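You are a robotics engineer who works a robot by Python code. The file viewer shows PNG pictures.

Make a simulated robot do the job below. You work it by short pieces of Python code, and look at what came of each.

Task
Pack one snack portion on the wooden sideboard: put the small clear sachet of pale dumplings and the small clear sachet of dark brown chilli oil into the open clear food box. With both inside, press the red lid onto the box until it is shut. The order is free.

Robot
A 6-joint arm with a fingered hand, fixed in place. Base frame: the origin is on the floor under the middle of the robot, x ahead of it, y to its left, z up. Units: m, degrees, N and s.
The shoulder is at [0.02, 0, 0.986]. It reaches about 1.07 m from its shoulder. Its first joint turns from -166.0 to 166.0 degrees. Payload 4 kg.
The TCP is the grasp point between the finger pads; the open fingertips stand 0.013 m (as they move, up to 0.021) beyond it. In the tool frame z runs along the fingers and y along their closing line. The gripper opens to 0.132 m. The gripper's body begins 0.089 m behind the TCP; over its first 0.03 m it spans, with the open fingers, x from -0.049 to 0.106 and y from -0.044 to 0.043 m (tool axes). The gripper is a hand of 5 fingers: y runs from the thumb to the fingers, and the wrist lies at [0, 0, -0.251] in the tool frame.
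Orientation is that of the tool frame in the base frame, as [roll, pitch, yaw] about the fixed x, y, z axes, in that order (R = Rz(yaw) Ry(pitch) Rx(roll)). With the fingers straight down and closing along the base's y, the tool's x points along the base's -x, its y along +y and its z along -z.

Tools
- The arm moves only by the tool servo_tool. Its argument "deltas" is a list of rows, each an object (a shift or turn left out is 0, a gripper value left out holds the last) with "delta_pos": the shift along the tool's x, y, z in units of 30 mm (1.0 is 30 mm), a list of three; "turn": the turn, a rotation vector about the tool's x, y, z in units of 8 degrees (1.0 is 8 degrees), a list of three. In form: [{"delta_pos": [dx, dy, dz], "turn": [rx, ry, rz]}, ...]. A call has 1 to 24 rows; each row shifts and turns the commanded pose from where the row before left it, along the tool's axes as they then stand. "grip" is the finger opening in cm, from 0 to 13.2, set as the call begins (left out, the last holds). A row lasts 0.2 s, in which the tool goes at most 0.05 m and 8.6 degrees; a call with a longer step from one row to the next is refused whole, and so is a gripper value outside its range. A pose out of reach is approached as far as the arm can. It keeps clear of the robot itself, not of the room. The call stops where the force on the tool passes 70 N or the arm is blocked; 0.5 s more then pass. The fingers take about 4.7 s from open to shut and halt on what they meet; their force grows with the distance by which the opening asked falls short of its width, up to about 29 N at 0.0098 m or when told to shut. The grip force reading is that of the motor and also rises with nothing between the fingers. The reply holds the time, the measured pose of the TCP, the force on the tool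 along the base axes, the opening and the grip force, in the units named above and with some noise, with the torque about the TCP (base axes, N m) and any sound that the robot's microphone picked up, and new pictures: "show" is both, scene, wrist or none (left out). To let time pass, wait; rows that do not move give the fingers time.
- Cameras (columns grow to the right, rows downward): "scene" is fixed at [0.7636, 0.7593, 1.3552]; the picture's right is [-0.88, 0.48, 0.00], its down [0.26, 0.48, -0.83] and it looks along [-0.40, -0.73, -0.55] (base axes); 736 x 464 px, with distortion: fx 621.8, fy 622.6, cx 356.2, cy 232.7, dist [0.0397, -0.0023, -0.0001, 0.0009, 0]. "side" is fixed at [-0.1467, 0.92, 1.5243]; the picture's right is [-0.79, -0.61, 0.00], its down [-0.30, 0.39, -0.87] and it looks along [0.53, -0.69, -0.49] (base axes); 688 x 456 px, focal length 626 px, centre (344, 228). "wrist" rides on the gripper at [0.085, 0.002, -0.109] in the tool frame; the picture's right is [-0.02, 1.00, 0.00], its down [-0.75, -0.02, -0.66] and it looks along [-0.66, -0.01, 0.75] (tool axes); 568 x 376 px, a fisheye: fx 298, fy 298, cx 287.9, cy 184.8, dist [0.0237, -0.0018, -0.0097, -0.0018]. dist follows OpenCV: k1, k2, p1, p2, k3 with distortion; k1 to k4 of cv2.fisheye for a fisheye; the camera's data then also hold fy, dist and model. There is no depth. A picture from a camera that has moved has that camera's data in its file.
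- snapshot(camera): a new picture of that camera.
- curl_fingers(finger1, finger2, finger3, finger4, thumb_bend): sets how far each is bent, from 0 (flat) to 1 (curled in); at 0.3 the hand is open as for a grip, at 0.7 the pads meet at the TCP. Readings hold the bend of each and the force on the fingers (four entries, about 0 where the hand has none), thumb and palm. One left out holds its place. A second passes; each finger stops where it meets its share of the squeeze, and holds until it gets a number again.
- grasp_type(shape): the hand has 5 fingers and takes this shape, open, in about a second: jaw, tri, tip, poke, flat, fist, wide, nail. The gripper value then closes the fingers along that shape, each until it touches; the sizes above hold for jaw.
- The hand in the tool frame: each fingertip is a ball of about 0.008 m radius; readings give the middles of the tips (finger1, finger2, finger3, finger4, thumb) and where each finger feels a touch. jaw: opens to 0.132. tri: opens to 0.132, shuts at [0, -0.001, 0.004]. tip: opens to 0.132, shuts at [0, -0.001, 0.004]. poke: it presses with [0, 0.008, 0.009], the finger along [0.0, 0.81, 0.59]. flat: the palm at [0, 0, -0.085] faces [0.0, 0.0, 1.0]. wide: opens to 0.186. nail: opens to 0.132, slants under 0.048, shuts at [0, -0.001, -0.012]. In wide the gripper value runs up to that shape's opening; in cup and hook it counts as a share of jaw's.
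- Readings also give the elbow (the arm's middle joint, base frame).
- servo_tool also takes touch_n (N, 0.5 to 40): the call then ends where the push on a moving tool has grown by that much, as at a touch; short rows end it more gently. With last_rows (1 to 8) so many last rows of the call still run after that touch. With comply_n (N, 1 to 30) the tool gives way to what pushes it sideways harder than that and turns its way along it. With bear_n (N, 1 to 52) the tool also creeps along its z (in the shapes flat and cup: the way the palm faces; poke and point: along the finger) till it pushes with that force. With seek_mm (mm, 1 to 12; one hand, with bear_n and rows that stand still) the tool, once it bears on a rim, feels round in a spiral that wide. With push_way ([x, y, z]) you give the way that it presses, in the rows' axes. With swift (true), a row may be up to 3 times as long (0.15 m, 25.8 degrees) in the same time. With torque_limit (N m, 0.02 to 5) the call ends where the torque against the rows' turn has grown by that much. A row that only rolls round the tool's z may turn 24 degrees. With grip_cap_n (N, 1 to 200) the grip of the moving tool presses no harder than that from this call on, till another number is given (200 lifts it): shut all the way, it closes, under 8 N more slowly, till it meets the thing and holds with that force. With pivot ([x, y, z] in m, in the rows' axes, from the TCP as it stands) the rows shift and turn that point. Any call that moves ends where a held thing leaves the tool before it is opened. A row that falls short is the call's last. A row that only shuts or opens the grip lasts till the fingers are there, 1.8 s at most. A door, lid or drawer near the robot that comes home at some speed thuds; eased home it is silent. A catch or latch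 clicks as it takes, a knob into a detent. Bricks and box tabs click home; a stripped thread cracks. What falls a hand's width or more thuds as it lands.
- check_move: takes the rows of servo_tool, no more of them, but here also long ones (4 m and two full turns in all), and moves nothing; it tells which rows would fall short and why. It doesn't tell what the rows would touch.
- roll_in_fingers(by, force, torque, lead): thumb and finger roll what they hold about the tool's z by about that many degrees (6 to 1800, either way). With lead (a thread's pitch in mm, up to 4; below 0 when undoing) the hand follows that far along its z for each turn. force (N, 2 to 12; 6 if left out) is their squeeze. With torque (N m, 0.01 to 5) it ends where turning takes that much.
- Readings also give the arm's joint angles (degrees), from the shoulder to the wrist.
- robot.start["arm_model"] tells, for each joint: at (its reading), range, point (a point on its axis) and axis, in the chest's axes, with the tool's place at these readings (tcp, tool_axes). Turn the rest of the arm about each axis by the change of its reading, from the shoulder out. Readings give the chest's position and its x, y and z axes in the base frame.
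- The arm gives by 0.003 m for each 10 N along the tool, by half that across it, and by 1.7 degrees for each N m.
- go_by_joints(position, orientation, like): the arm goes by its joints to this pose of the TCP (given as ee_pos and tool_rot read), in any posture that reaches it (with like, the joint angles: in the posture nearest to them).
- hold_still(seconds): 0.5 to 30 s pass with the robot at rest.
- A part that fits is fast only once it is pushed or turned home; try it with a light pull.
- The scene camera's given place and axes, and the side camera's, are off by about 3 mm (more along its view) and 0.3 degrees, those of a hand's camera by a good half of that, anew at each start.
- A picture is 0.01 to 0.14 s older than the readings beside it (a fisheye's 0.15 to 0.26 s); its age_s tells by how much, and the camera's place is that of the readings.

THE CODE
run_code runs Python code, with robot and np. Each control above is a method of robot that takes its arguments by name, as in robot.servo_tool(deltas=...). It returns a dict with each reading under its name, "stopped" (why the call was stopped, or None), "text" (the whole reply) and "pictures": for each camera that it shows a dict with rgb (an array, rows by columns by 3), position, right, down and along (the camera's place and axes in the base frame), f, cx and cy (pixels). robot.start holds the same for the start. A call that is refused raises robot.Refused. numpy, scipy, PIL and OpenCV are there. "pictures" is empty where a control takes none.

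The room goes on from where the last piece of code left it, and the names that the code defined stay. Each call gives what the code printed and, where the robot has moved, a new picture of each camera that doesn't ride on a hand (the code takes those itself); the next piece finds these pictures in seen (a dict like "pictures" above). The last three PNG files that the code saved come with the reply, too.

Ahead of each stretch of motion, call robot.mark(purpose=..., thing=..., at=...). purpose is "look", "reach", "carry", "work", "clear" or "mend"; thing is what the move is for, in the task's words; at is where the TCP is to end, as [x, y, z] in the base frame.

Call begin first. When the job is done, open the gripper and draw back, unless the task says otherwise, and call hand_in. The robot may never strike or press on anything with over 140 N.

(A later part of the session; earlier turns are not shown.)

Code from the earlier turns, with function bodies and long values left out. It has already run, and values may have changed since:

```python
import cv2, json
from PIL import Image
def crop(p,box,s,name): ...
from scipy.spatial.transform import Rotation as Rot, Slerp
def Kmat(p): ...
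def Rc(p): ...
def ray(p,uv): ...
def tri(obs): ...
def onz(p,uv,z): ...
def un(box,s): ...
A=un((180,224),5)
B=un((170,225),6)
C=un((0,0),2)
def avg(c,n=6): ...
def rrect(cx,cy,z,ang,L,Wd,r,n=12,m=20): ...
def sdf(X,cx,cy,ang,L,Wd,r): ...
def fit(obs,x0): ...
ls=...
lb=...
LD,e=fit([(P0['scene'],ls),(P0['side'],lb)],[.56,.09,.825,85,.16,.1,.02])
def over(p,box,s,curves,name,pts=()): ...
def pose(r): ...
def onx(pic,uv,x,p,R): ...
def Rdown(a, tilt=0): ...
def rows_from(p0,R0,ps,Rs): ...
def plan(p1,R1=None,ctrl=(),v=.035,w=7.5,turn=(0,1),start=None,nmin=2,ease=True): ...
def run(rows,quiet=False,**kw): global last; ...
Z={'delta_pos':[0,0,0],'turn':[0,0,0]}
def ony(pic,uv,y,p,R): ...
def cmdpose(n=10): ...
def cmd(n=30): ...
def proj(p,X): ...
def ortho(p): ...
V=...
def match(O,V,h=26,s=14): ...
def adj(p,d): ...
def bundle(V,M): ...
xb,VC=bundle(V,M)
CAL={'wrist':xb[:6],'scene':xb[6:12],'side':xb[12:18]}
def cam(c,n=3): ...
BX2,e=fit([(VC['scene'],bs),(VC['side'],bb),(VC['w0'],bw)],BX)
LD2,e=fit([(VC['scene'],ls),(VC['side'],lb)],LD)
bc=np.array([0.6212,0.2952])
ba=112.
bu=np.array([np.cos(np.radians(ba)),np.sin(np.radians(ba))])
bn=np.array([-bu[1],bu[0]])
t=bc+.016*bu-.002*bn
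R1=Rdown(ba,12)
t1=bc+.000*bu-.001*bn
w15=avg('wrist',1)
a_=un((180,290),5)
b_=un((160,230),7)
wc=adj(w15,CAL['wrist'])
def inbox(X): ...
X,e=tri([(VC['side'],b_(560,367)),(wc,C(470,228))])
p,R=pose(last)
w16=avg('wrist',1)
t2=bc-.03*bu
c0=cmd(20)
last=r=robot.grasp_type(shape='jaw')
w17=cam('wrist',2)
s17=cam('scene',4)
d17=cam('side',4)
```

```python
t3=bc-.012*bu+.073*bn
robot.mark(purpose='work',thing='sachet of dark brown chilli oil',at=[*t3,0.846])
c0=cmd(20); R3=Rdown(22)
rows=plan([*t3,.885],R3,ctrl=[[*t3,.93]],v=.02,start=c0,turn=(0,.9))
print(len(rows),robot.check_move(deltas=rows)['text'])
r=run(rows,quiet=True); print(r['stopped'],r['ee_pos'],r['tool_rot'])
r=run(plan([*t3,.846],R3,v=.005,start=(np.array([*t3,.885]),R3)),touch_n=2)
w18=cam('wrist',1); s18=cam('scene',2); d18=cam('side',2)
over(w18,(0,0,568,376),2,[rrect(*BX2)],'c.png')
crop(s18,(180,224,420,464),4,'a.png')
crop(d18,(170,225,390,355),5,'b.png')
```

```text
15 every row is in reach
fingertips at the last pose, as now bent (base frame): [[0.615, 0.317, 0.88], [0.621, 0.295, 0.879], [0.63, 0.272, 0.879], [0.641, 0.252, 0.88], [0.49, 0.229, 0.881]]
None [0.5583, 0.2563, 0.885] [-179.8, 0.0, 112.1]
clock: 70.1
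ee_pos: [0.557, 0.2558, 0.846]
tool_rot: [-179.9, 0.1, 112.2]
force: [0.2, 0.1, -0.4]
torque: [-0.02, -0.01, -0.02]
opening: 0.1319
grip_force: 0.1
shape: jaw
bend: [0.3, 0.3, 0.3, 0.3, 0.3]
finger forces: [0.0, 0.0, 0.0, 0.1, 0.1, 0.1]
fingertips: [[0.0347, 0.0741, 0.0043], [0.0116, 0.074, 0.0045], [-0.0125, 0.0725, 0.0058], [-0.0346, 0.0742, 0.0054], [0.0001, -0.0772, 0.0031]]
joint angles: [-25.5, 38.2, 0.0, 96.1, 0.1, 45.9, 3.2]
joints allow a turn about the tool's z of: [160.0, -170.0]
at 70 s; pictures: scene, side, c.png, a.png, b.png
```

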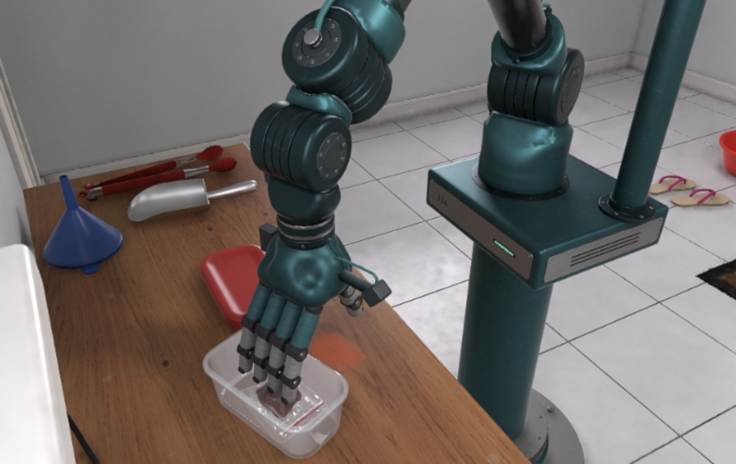

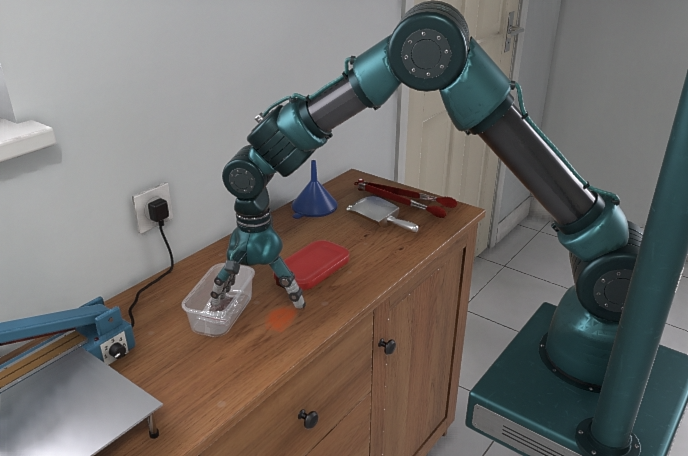

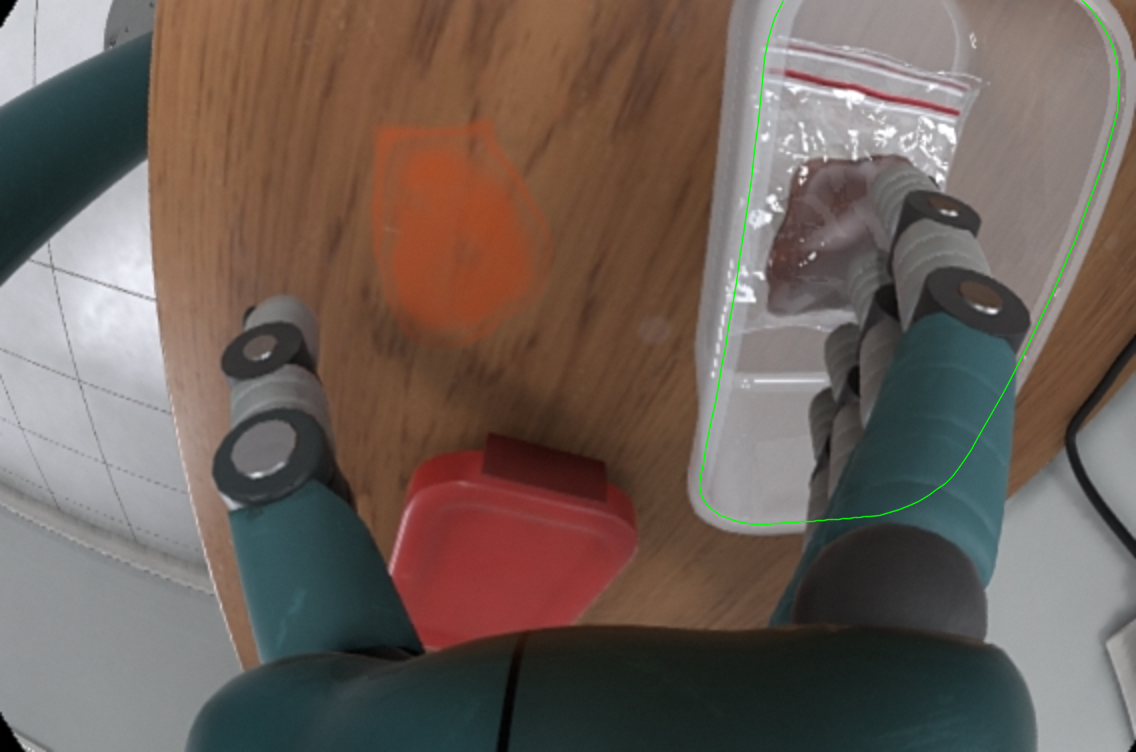

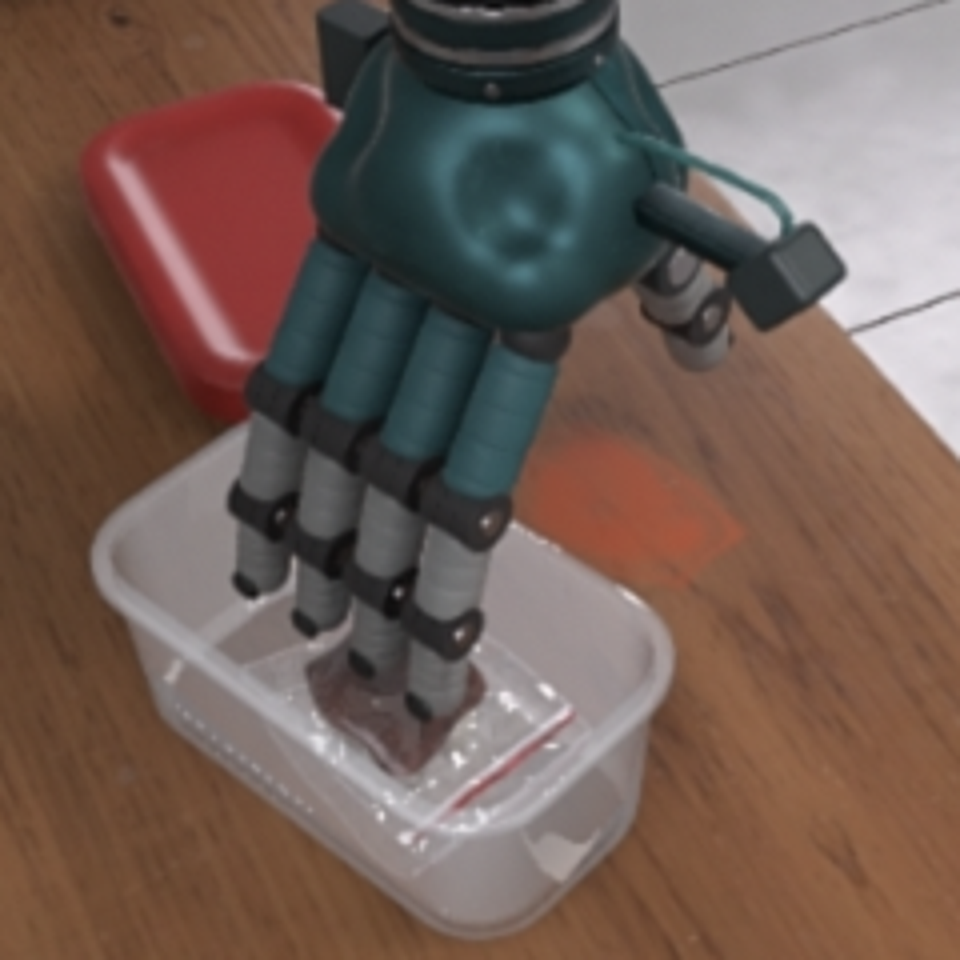

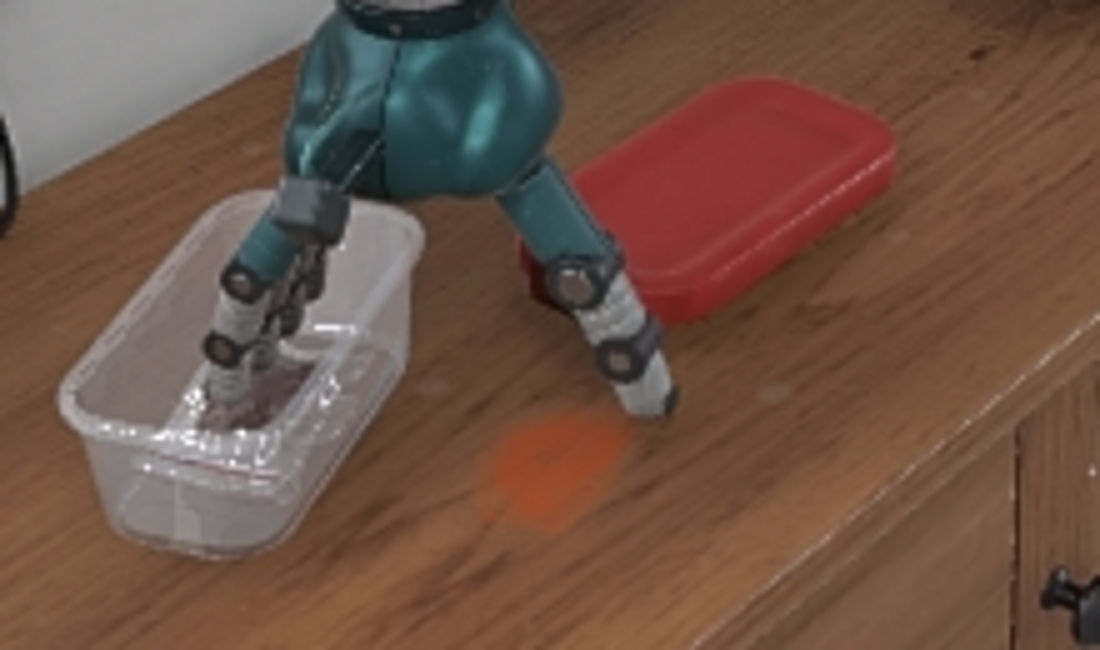

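```python
lc=LD2[:2].copy(); la=LD2[3]-90
robot.mark(purpose='reach',thing='red lid',at=[*lc,0.822])
c0=cmd(20); RL=Rdown(la)
rows=plan([*lc,.86],RL,ctrl=[[*t3,.92],[t3[0],t3[1]-.01,.94],[*lc,.93]],v=.03,start=c0,turn=(.2,.9))
print(len(rows))
r=run(rows+[Z],grip=12.0)
w19=cam('wrist',3); s19=cam('scene',5); d19=cam('side',5)
over(w19,(0,0,568,376),2,[rrect(*BX2),rrect(*LD2)],'c.png')
crop(s19,(180,224,420,464),5,'a.png')
crop(d19,(170,225,390,355),6,'b.png')
```

```text
11
clock: 73.1
ee_pos: [0.5789, 0.0797, 0.8593]
tool_rot: [-180.0, -0.2, 89.9]
force: [0.0, 0.0, 0.1]
torque: [-0.02, 0.0, -0.02]
opening: 0.1208
grip_force: 0.0
shape: jaw
bend: [0.33, 0.33, 0.33, 0.33, 0.34]
finger forces: [0.0, 0.0, 0.1, 0.1, 0.0, 0.0]
fingertips: [[0.0349, 0.0689, 0.0054], [0.0121, 0.0685, 0.0059], [-0.0127, 0.0685, 0.0043], [-0.0348, 0.069, 0.0051], [0.0001, -0.0698, 0.0034]]
joint angles: [-8.0, 34.1, 0.0, 101.9, -0.3, 44.1, 8.3]
joints allow a turn about the tool's z of: [160.0, -180.0]
at 73 s; pictures: scene, side, c.png, a.png, b.png
```

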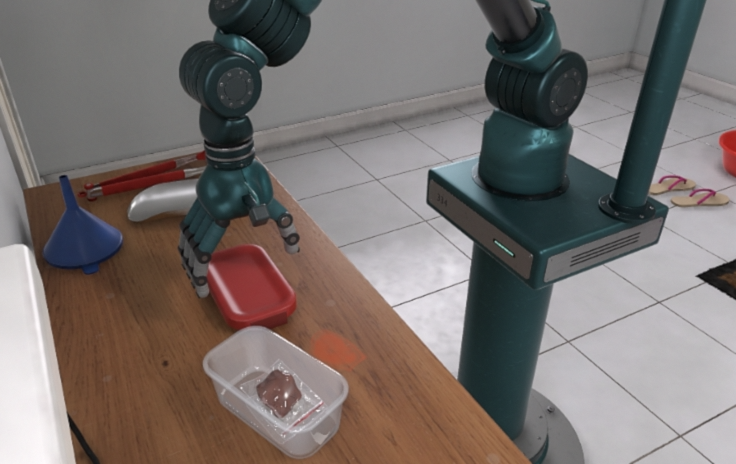

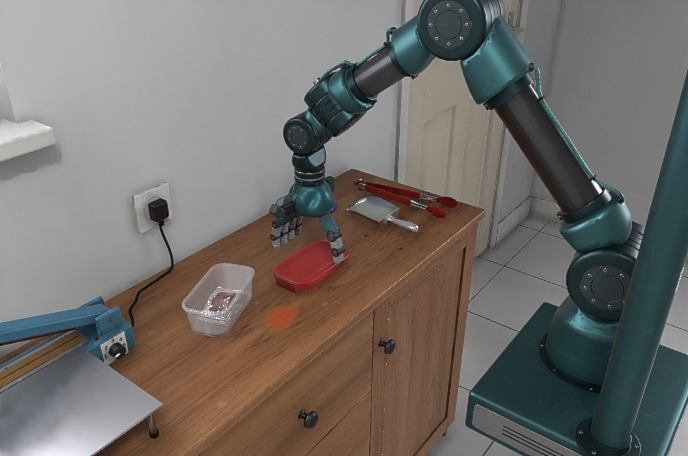

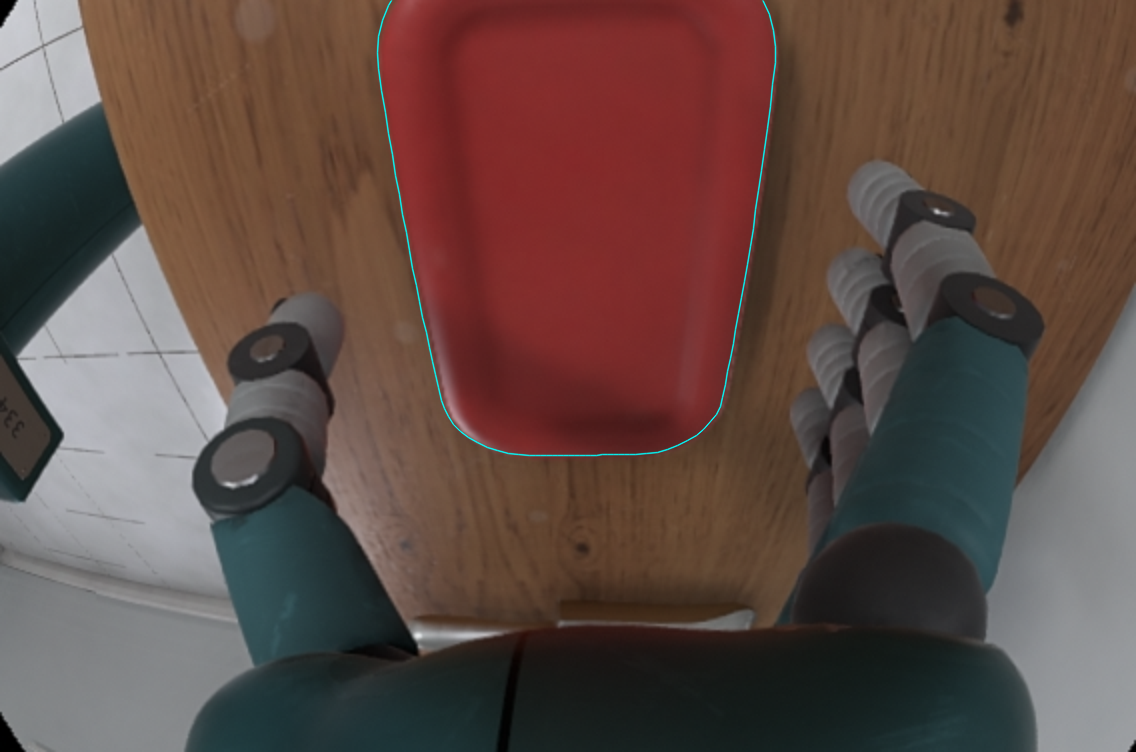

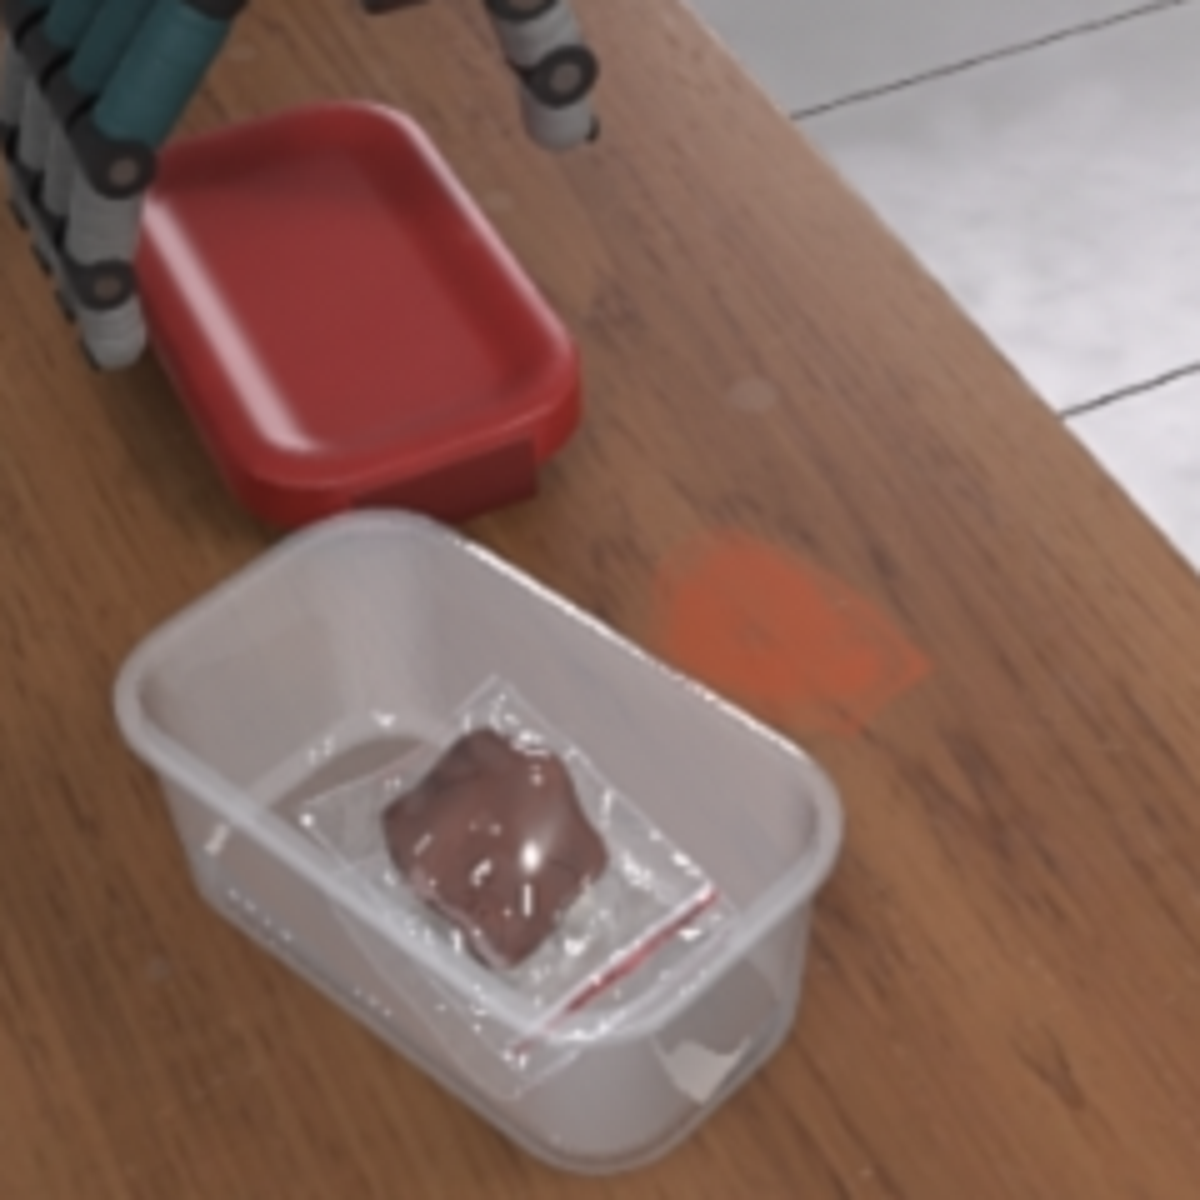

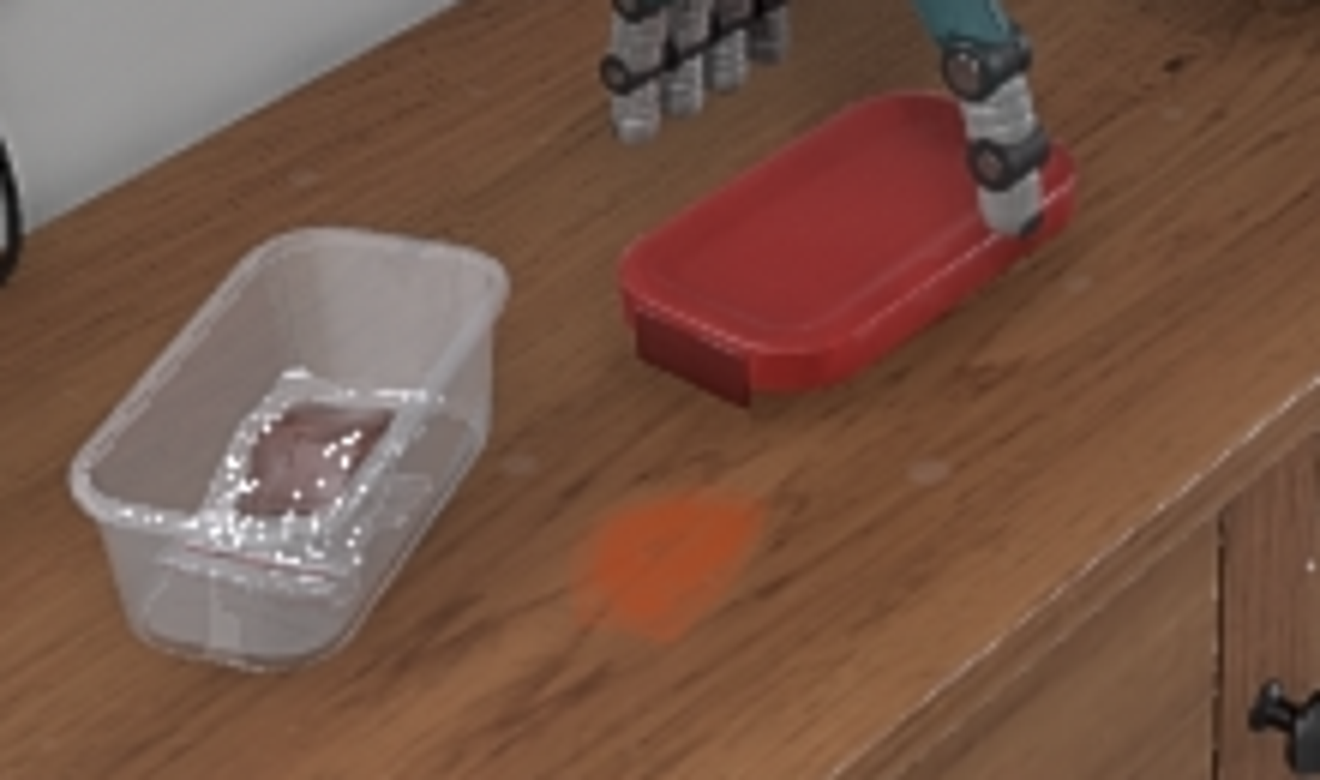

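```python
X,e=tri([(s19,A(293,808)),(d19,B(285,370))]);print('oil corner',inbox(X),e)
def unadj(p,d):
    q=dict(p); Rm=(Rc(p).T@Rot.from_rotvec(d[3:]).as_matrix().T).T
    q['right'],q['down'],q['along']=Rm; q['position']=p['position']-Rm.T@d[:3]; return q
V2={k:V[k] for k in ['scene','side','w0','w2','w7','w9','w11']}
V2.update({'w15':w15,'w17':unadj(w17,CAL['wrist']),'w18':unadj(w18,CAL['wrist']),'w19':unadj(w19,CAL['wrist'])})
O2={k:ortho(v) for k,v in V2.items()}
M2=match(O2,V2,s=18)
xb2,VC2=bundle(V2,M2)
for k,d in zip(['mount']+list(V2),xb2.reshape(-1,6)): print(k,np.round(d[:3]*1000,1),np.round(np.degrees(d[3:]),2))
CAL={'wrist':xb2[:6],'scene':xb2[6:12],'side':xb2[12:18]}
s19=dict(VC2['scene'],rgb=s19['rgb']); d19=dict(VC2['side'],rgb=d19['rgb'])
def rect(p,c,a,z,half=(.1,.065),rs=.0002,Rm=None):
    u=np.arange(-half[0],half[0],rs); v=np.arange(-half[1],half[1],rs); U,Vv=np.meshgrid(u,v)
    ca,sa=np.cos(np.radians(a)),np.sin(np.radians(a))
    X=np.c_[(c[0]+ca*U-sa*Vv).ravel(),(c[1]+sa*U+ca*Vv).ravel(),np.full(U.size,z)]
    uv=proj(p,X).astype(np.float32).reshape(*U.shape,2)
    return cv2.remap(p['rgb'],uv[...,0],uv[...,1],cv2.INTER_CUBIC)
def rectov(p,x,dims,z=None,rs=.0003):
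    im=rect(p,x[:2],x[3],x[2] if z is None else z,rs=rs)
    for d in dims:
        q=(rrect(0,0,0,0,*d)[:,:2]+[.1,.065])/rs
        cv2.polylines(im,[np.round(q*16).astype(np.int32)],True,(0,255,0),1,cv2.LINE_AA,4)
    return im
BX3=np.array([.6213,.2955,.8586,112.6,.163,.091,.028])
ims=[rectov(p,BX3,[BX3[4:]]) for p in [s19,d19,VC2['w17'],VC2['w18'],VC2['w15'],VC2['w7']]]
Image.fromarray(np.vstack([np.hstack(ims[i:i+2]) for i in (0,2,4)])).save('a.png')
LD3,e=fit([(VC2['scene'],ls),(VC2['side'],lb)],LD);print(LD3,e)
ims=[rectov(p,LD3,[LD3[4:]]) for p in [VC2['scene'],VC2['side'],VC2['w19'],VC2['w18'],VC2['w11'],VC2['w2']]]
Image.fromarray(np.vstack([np.hstack(ims[i:i+2]) for i in (0,2,4)])).save('b.png')
L=LD3.copy(); L2=L.copy(); L2[2]=.810
over(VC2['w18'],(180,205,330,325),7,[rrect(*L),rrect(*L2)],'c.png')
```

```text
oil corner [-0.034  -0.0227  0.8348] [array([0.3, 1. ]), array([ 0.3, -0.5])]
med res mm 0.13397770042567986
mount [ 0.3 -0.3 -0.1] [-0.06 -0.2  -0.05]
scene [-0.7  0.9 -0.4] [ 0.01 -0.45  0.04]
side [ 0.9 -0.3  2. ] [ 0.13 -0.03 -0.08]
w0 [0.6 0.9 0.1] [-0.04  0.01  0.07]
w2 [ 0.4  0.5 -0.2] [ 0.04 -0.01  0.02]
w7 [-0.1 -0.7 -0.1] [ 0.06 -0.02 -0.02]
w9 [-0.2  0.6 -0.1] [-0.08 -0.02 -0.03]
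w11 [ 0.2 -0.  -0.5] [-0.03 -0.02 -0.01]
w15 [-0.3 -1.5 -0.1] [0.11 0.01 0.01]
w17 [-0.4 -0.2  0.9] [-0.03 -0.04 -0.01]
w18 [0.4 0.2 0.3] [ 0.04  0.03 -0.06]
w19 [-0.4  0.  -0.4] [-0.08 -0.01  0.01]
[ 0.5792  0.0805  0.8256 89.6818  0.1688  0.0966  0.0287] 0.0006713677215839523
at 73 s; pictures: a.png, b.png, c.png
```

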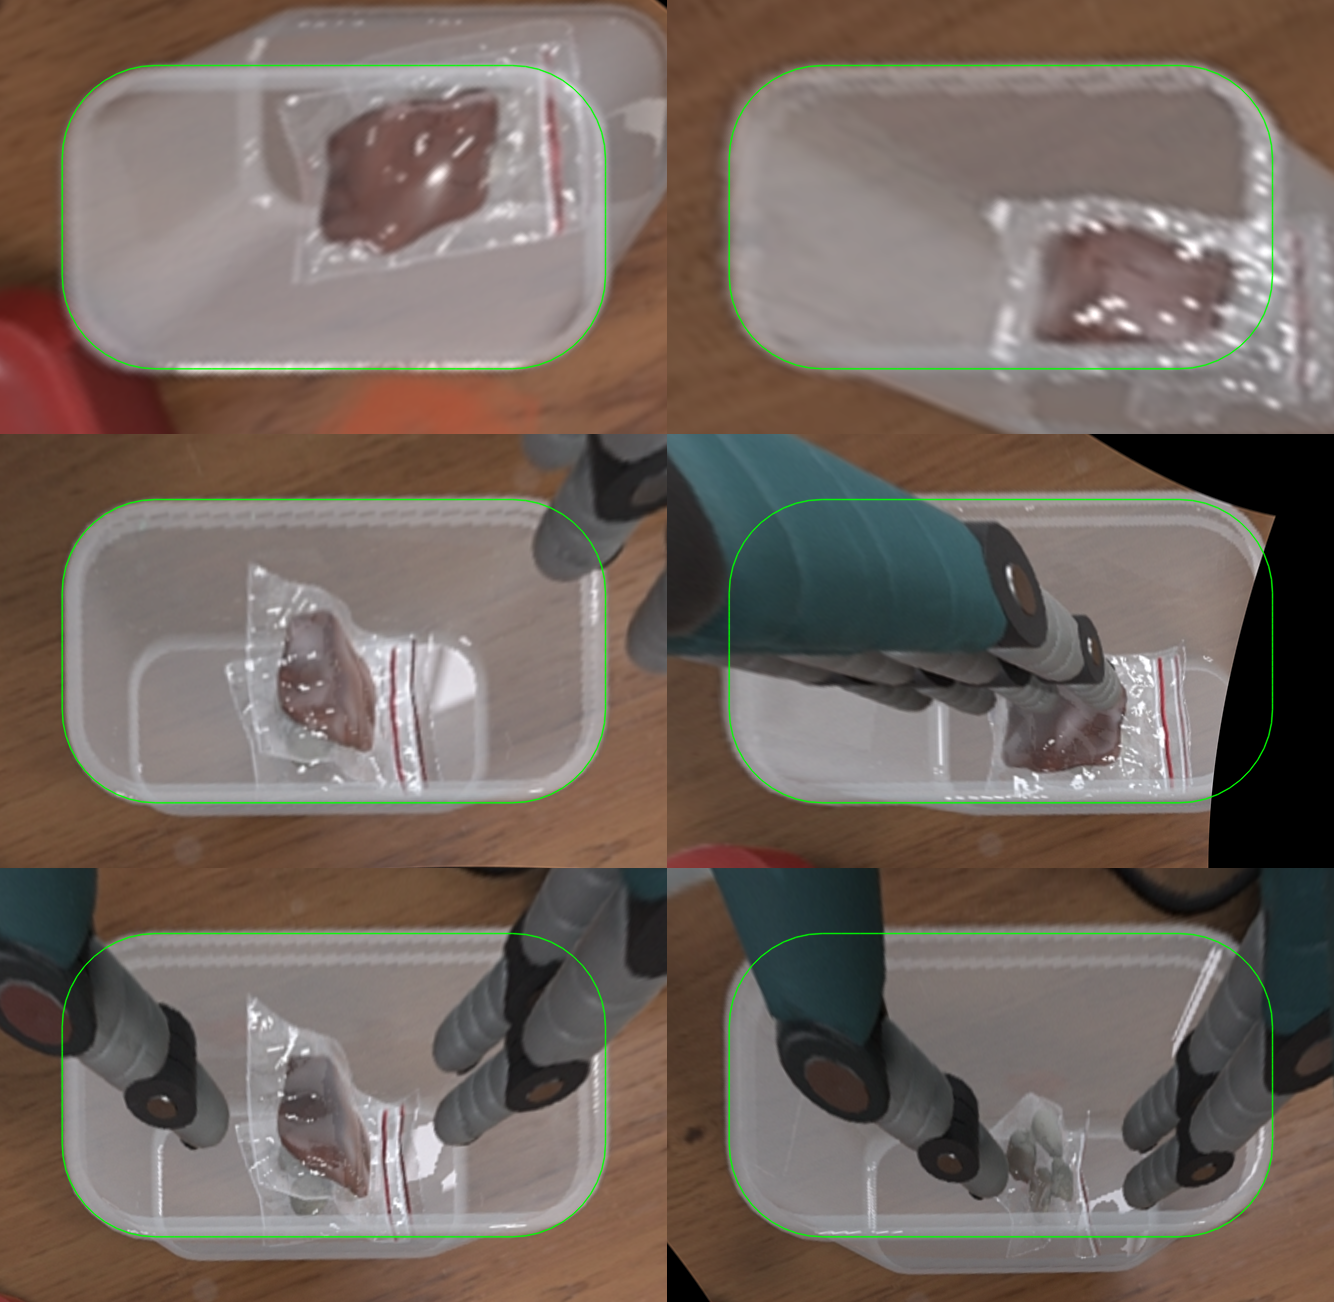

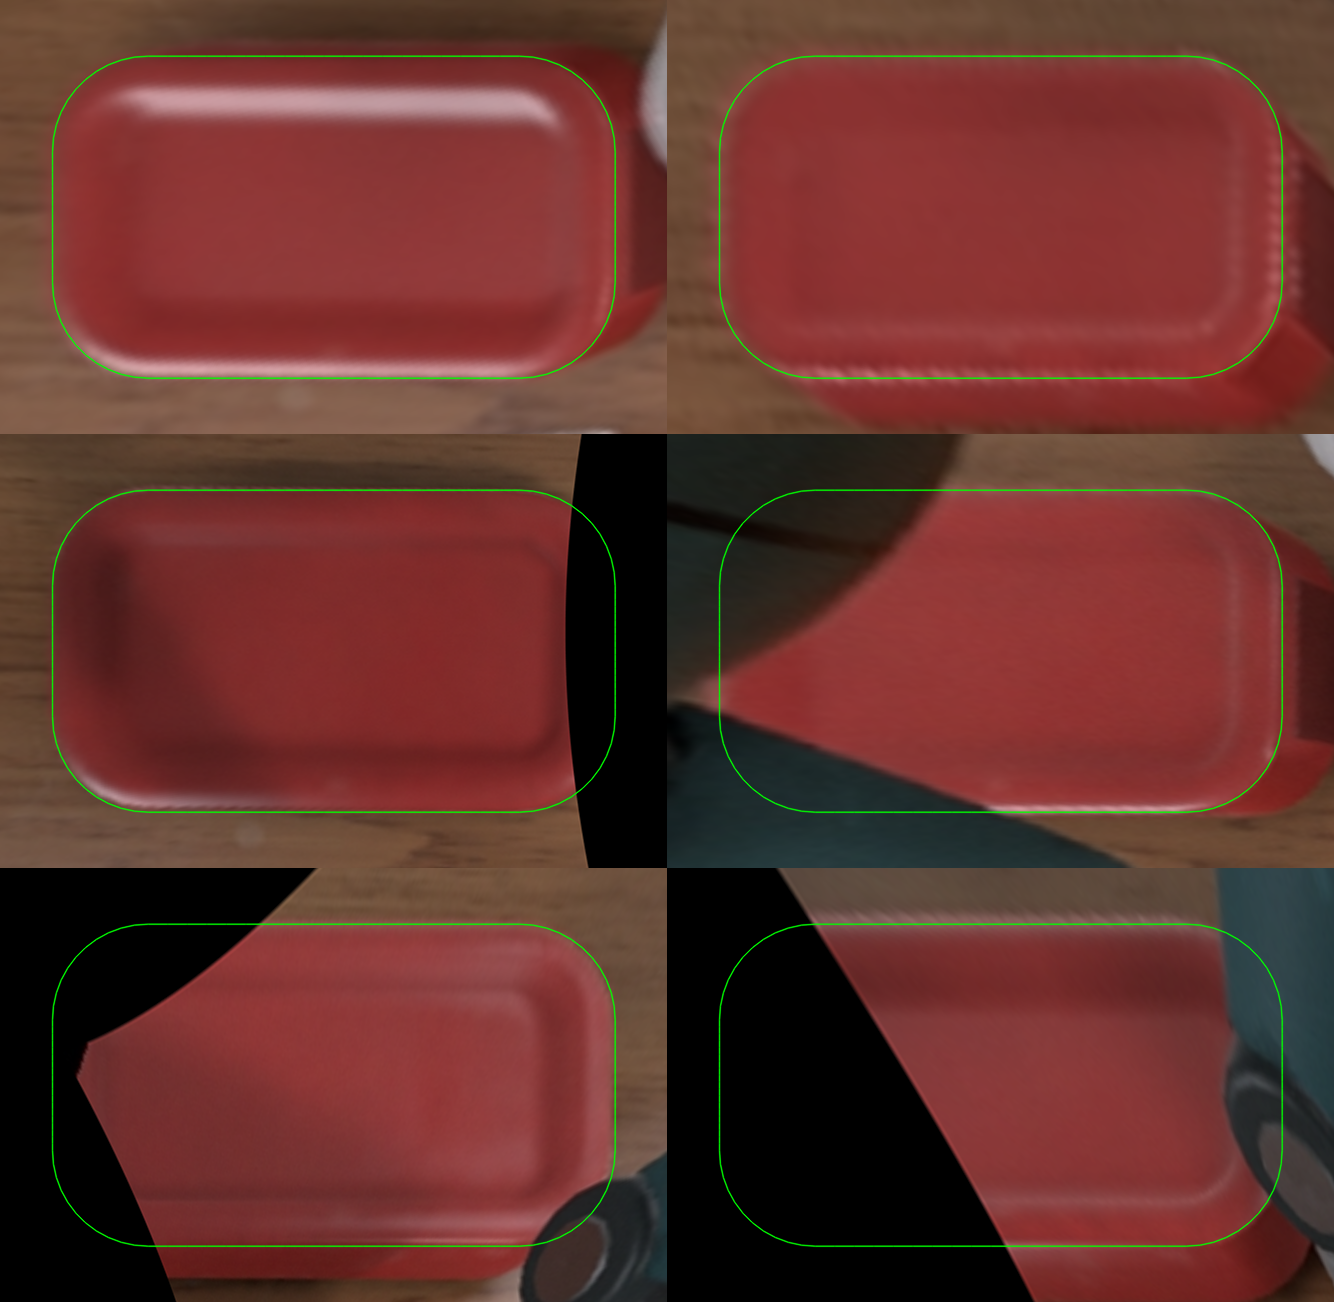

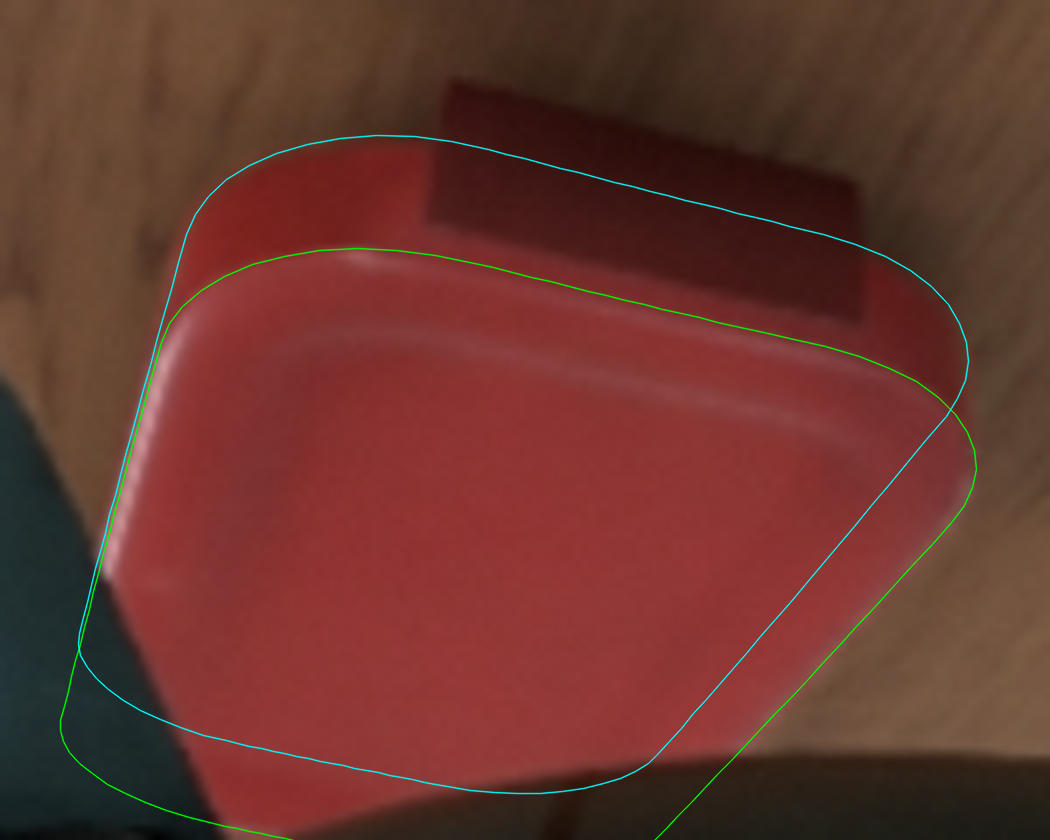

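```python
lc=np.array([.5792,.0803]); RL=Rdown(-.3)
robot.mark(purpose='reach',thing='red lid',at=[*lc,0.8225])
c0=cmd(30); print(c0[0],Rot.from_matrix(c0[1]).as_euler('xyz',degrees=True))
r=run(plan([*lc,.8225],RL,v=.009,start=c0),grip=10.8,quiet=True); print(r['stopped'],r['ee_pos'],r['tool_rot'],r['force'])
r=run([Z],grip=8.0,grip_cap_n=18)
w20=cam('wrist',3); s20=cam('scene',3); d20=cam('side',3); g20=pose(last)
over(w20,(0,0,568,376),2,[rrect(*LD3)],'c.png')
over(s20,(160,200,340,350),6,[rrect(*LD3)],'a.png')
over(d20,(250,210,380,310),7,[rrect(*LD3)],'b.png')
```

```text
[0.579  0.0805 0.8599] [179.9734  -0.0414  89.671 ]
None [0.5795, 0.0803, 0.8206] [-180.0, -0.2, 89.9] [0.5, 0.1, 0.8]
clock: 76.1
ee_pos: [0.5789, 0.0819, 0.8213]
tool_rot: [-180.0, -0.2, 89.9]
force: [0.8, -0.2, 1.1]
mean force: [-0.17, 0.02, 0.43]
torque: [-0.03, -0.01, -0.05]
opening: 0.0916
grip_force: 17.7
shape: jaw
bend: [0.43, 0.43, 0.43, 0.43, 0.43]
finger forces: [4.8, 4.5, 4.4, 4.7, 18.0, 0.0]
fingertips: [[0.0353, 0.0527, 0.0052], [0.0121, 0.0532, 0.0058], [-0.0123, 0.0532, 0.0049], [-0.0348, 0.0522, 0.0051], [-0.0001, -0.0586, 0.0037]]
touch: [[0.035, 0.0473, 0.0052], [0.0115, 0.0475, 0.0056], [-0.0116, 0.0472, 0.005], [-0.0358, 0.0477, 0.0058], [-0.0008, -0.0509, 0.0014]]
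joint angles: [-8.1, 37.2, 0.0, 103.3, -0.3, 39.6, 8.3]
joints allow a turn about the tool's z of: [160.0, -180.0]
at 76 s; pictures: scene, side, c.png, a.png, b.png
```

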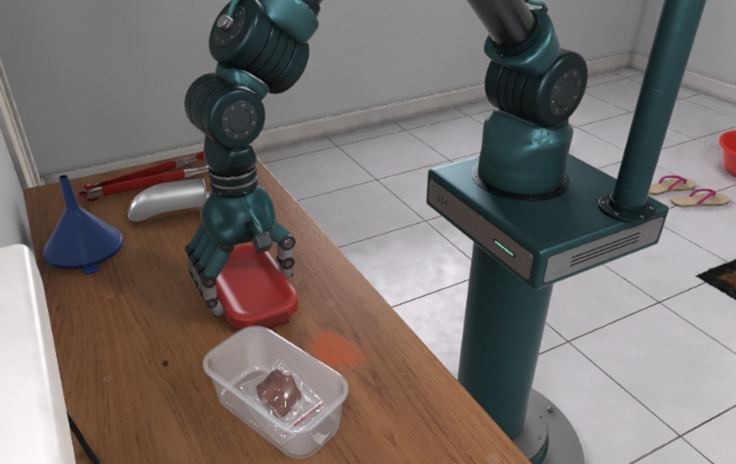

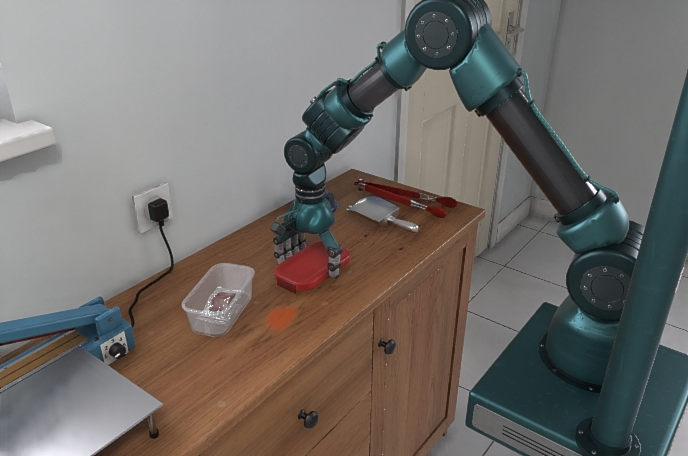

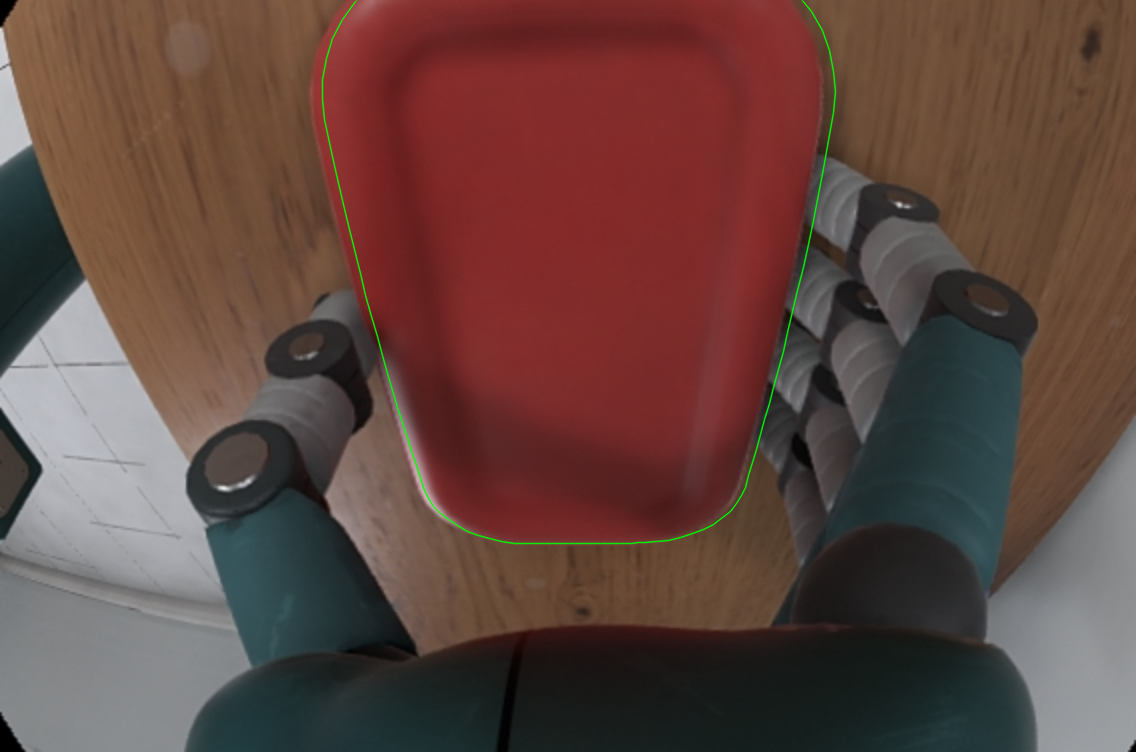

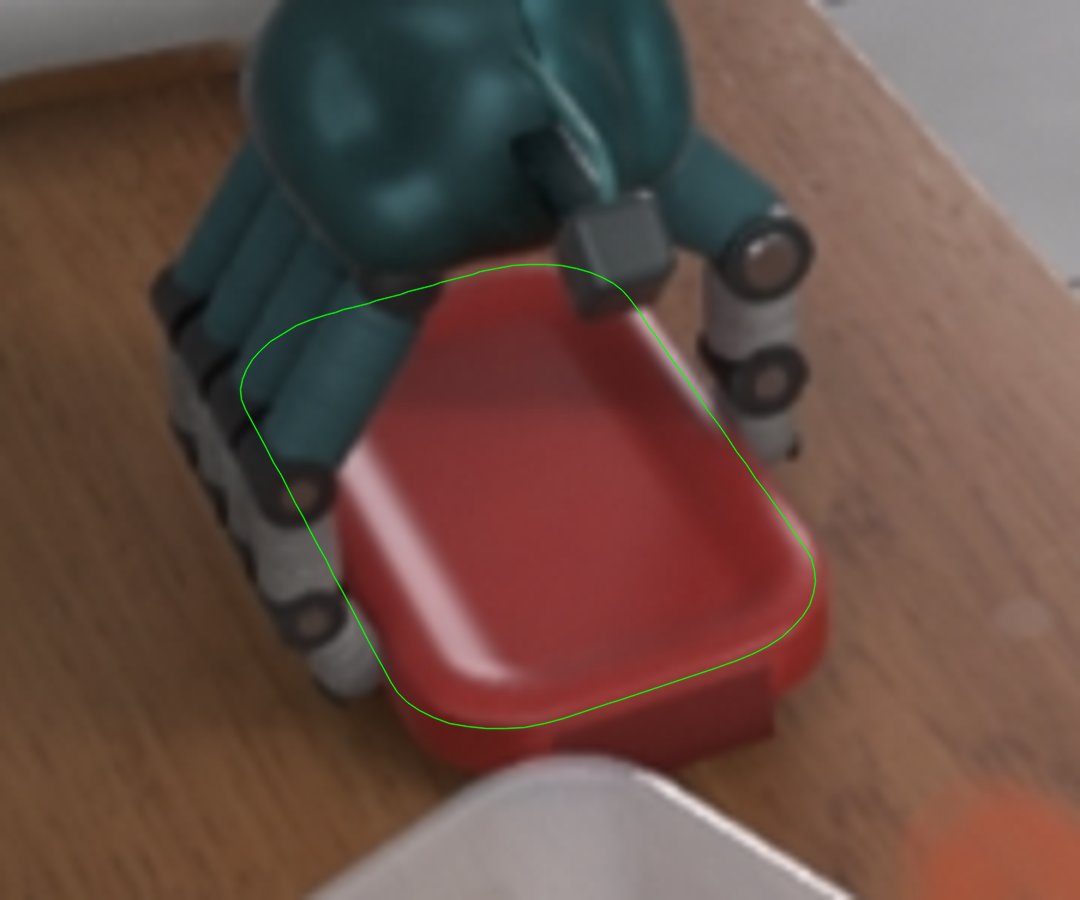

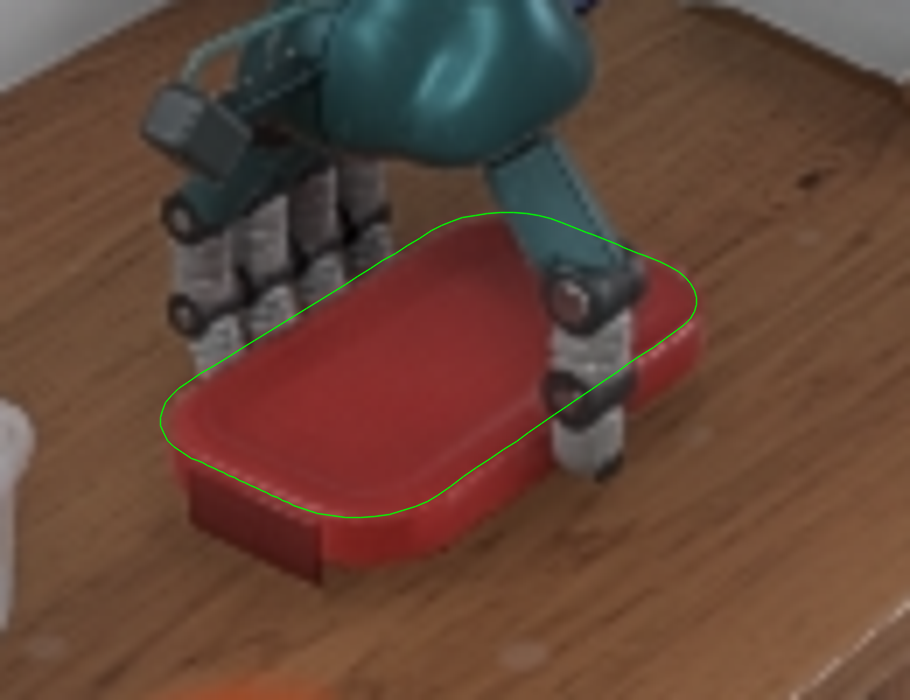

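```python
bc=BX3[:2].copy(); ba=112.6; bu=np.array([np.cos(np.radians(ba)),np.sin(np.radians(ba))]); bn=np.array([-bu[1],bu[0]])
RB=Rdown(ba-90); tl=bc-(RB@[-.001,-.0018,0])[:2]
robot.mark(purpose='carry',thing='red lid',at=[*tl,0.862])
rows=plan([*tl,.890],RB,ctrl=[[*lc,.93],[lc[0]+.005,lc[1]+.04,.95],[*tl,.94]],v=.028,start=(np.array([*lc,.8225]),RL),turn=(.25,.85))
print(len(rows))
r=run(rows+[Z])
w21=cam('wrist',3); s21=cam('scene',5); d21=cam('side',5); g21=pose(last)
def lidcurve(p,R,o=(-.001,-.0018,-.0043),dz=0):
    return p+(rrect(0,0,dz,0,*LD3[4:])+o)@R.T
cvs=[rrect(*BX3),lidcurve(*g21),lidcurve(*g21,dz=.0146)]
over(w21,(0,0,568,376),2,cvs,'c.png')
over(s21,(170,270,380,464),6,cvs,'a.png')
over(d21,(160,220,280,345),8,cvs,'b.png')
```

```text
13
clock: 79.2
ee_pos: [0.6222, 0.2972, 0.8928]
tool_rot: [-179.8, 0.1, 112.7]
force: [-0.8, -0.5, 0.3]
torque: [-0.01, 0.0, -0.01]
opening: 0.0898
grip_force: 18.0
shape: jaw
bend: [0.43, 0.43, 0.43, 0.43, 0.43]
finger forces: [4.9, 4.0, 4.3, 5.0, 18.3, 0.1]
fingertips: [[0.0353, 0.0527, 0.0055], [0.0121, 0.0518, 0.0047], [-0.0114, 0.0517, 0.0049], [-0.0356, 0.0526, 0.0047], [-0.0003, -0.0582, 0.0033]]
touch: [[0.0348, 0.046, 0.0048], [0.0115, 0.0452, 0.0051], [-0.0125, 0.046, 0.005], [-0.0356, 0.0467, 0.0051], [-0.0005, -0.051, 0.0007]]
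joint angles: [-26.3, 43.6, 0.0, 76.5, 0.2, 60.1, 3.4]
joints allow a turn about the tool's z of: [160.0, -170.0]
at 79 s; pictures: scene, side, c.png, a.png, b.png
```

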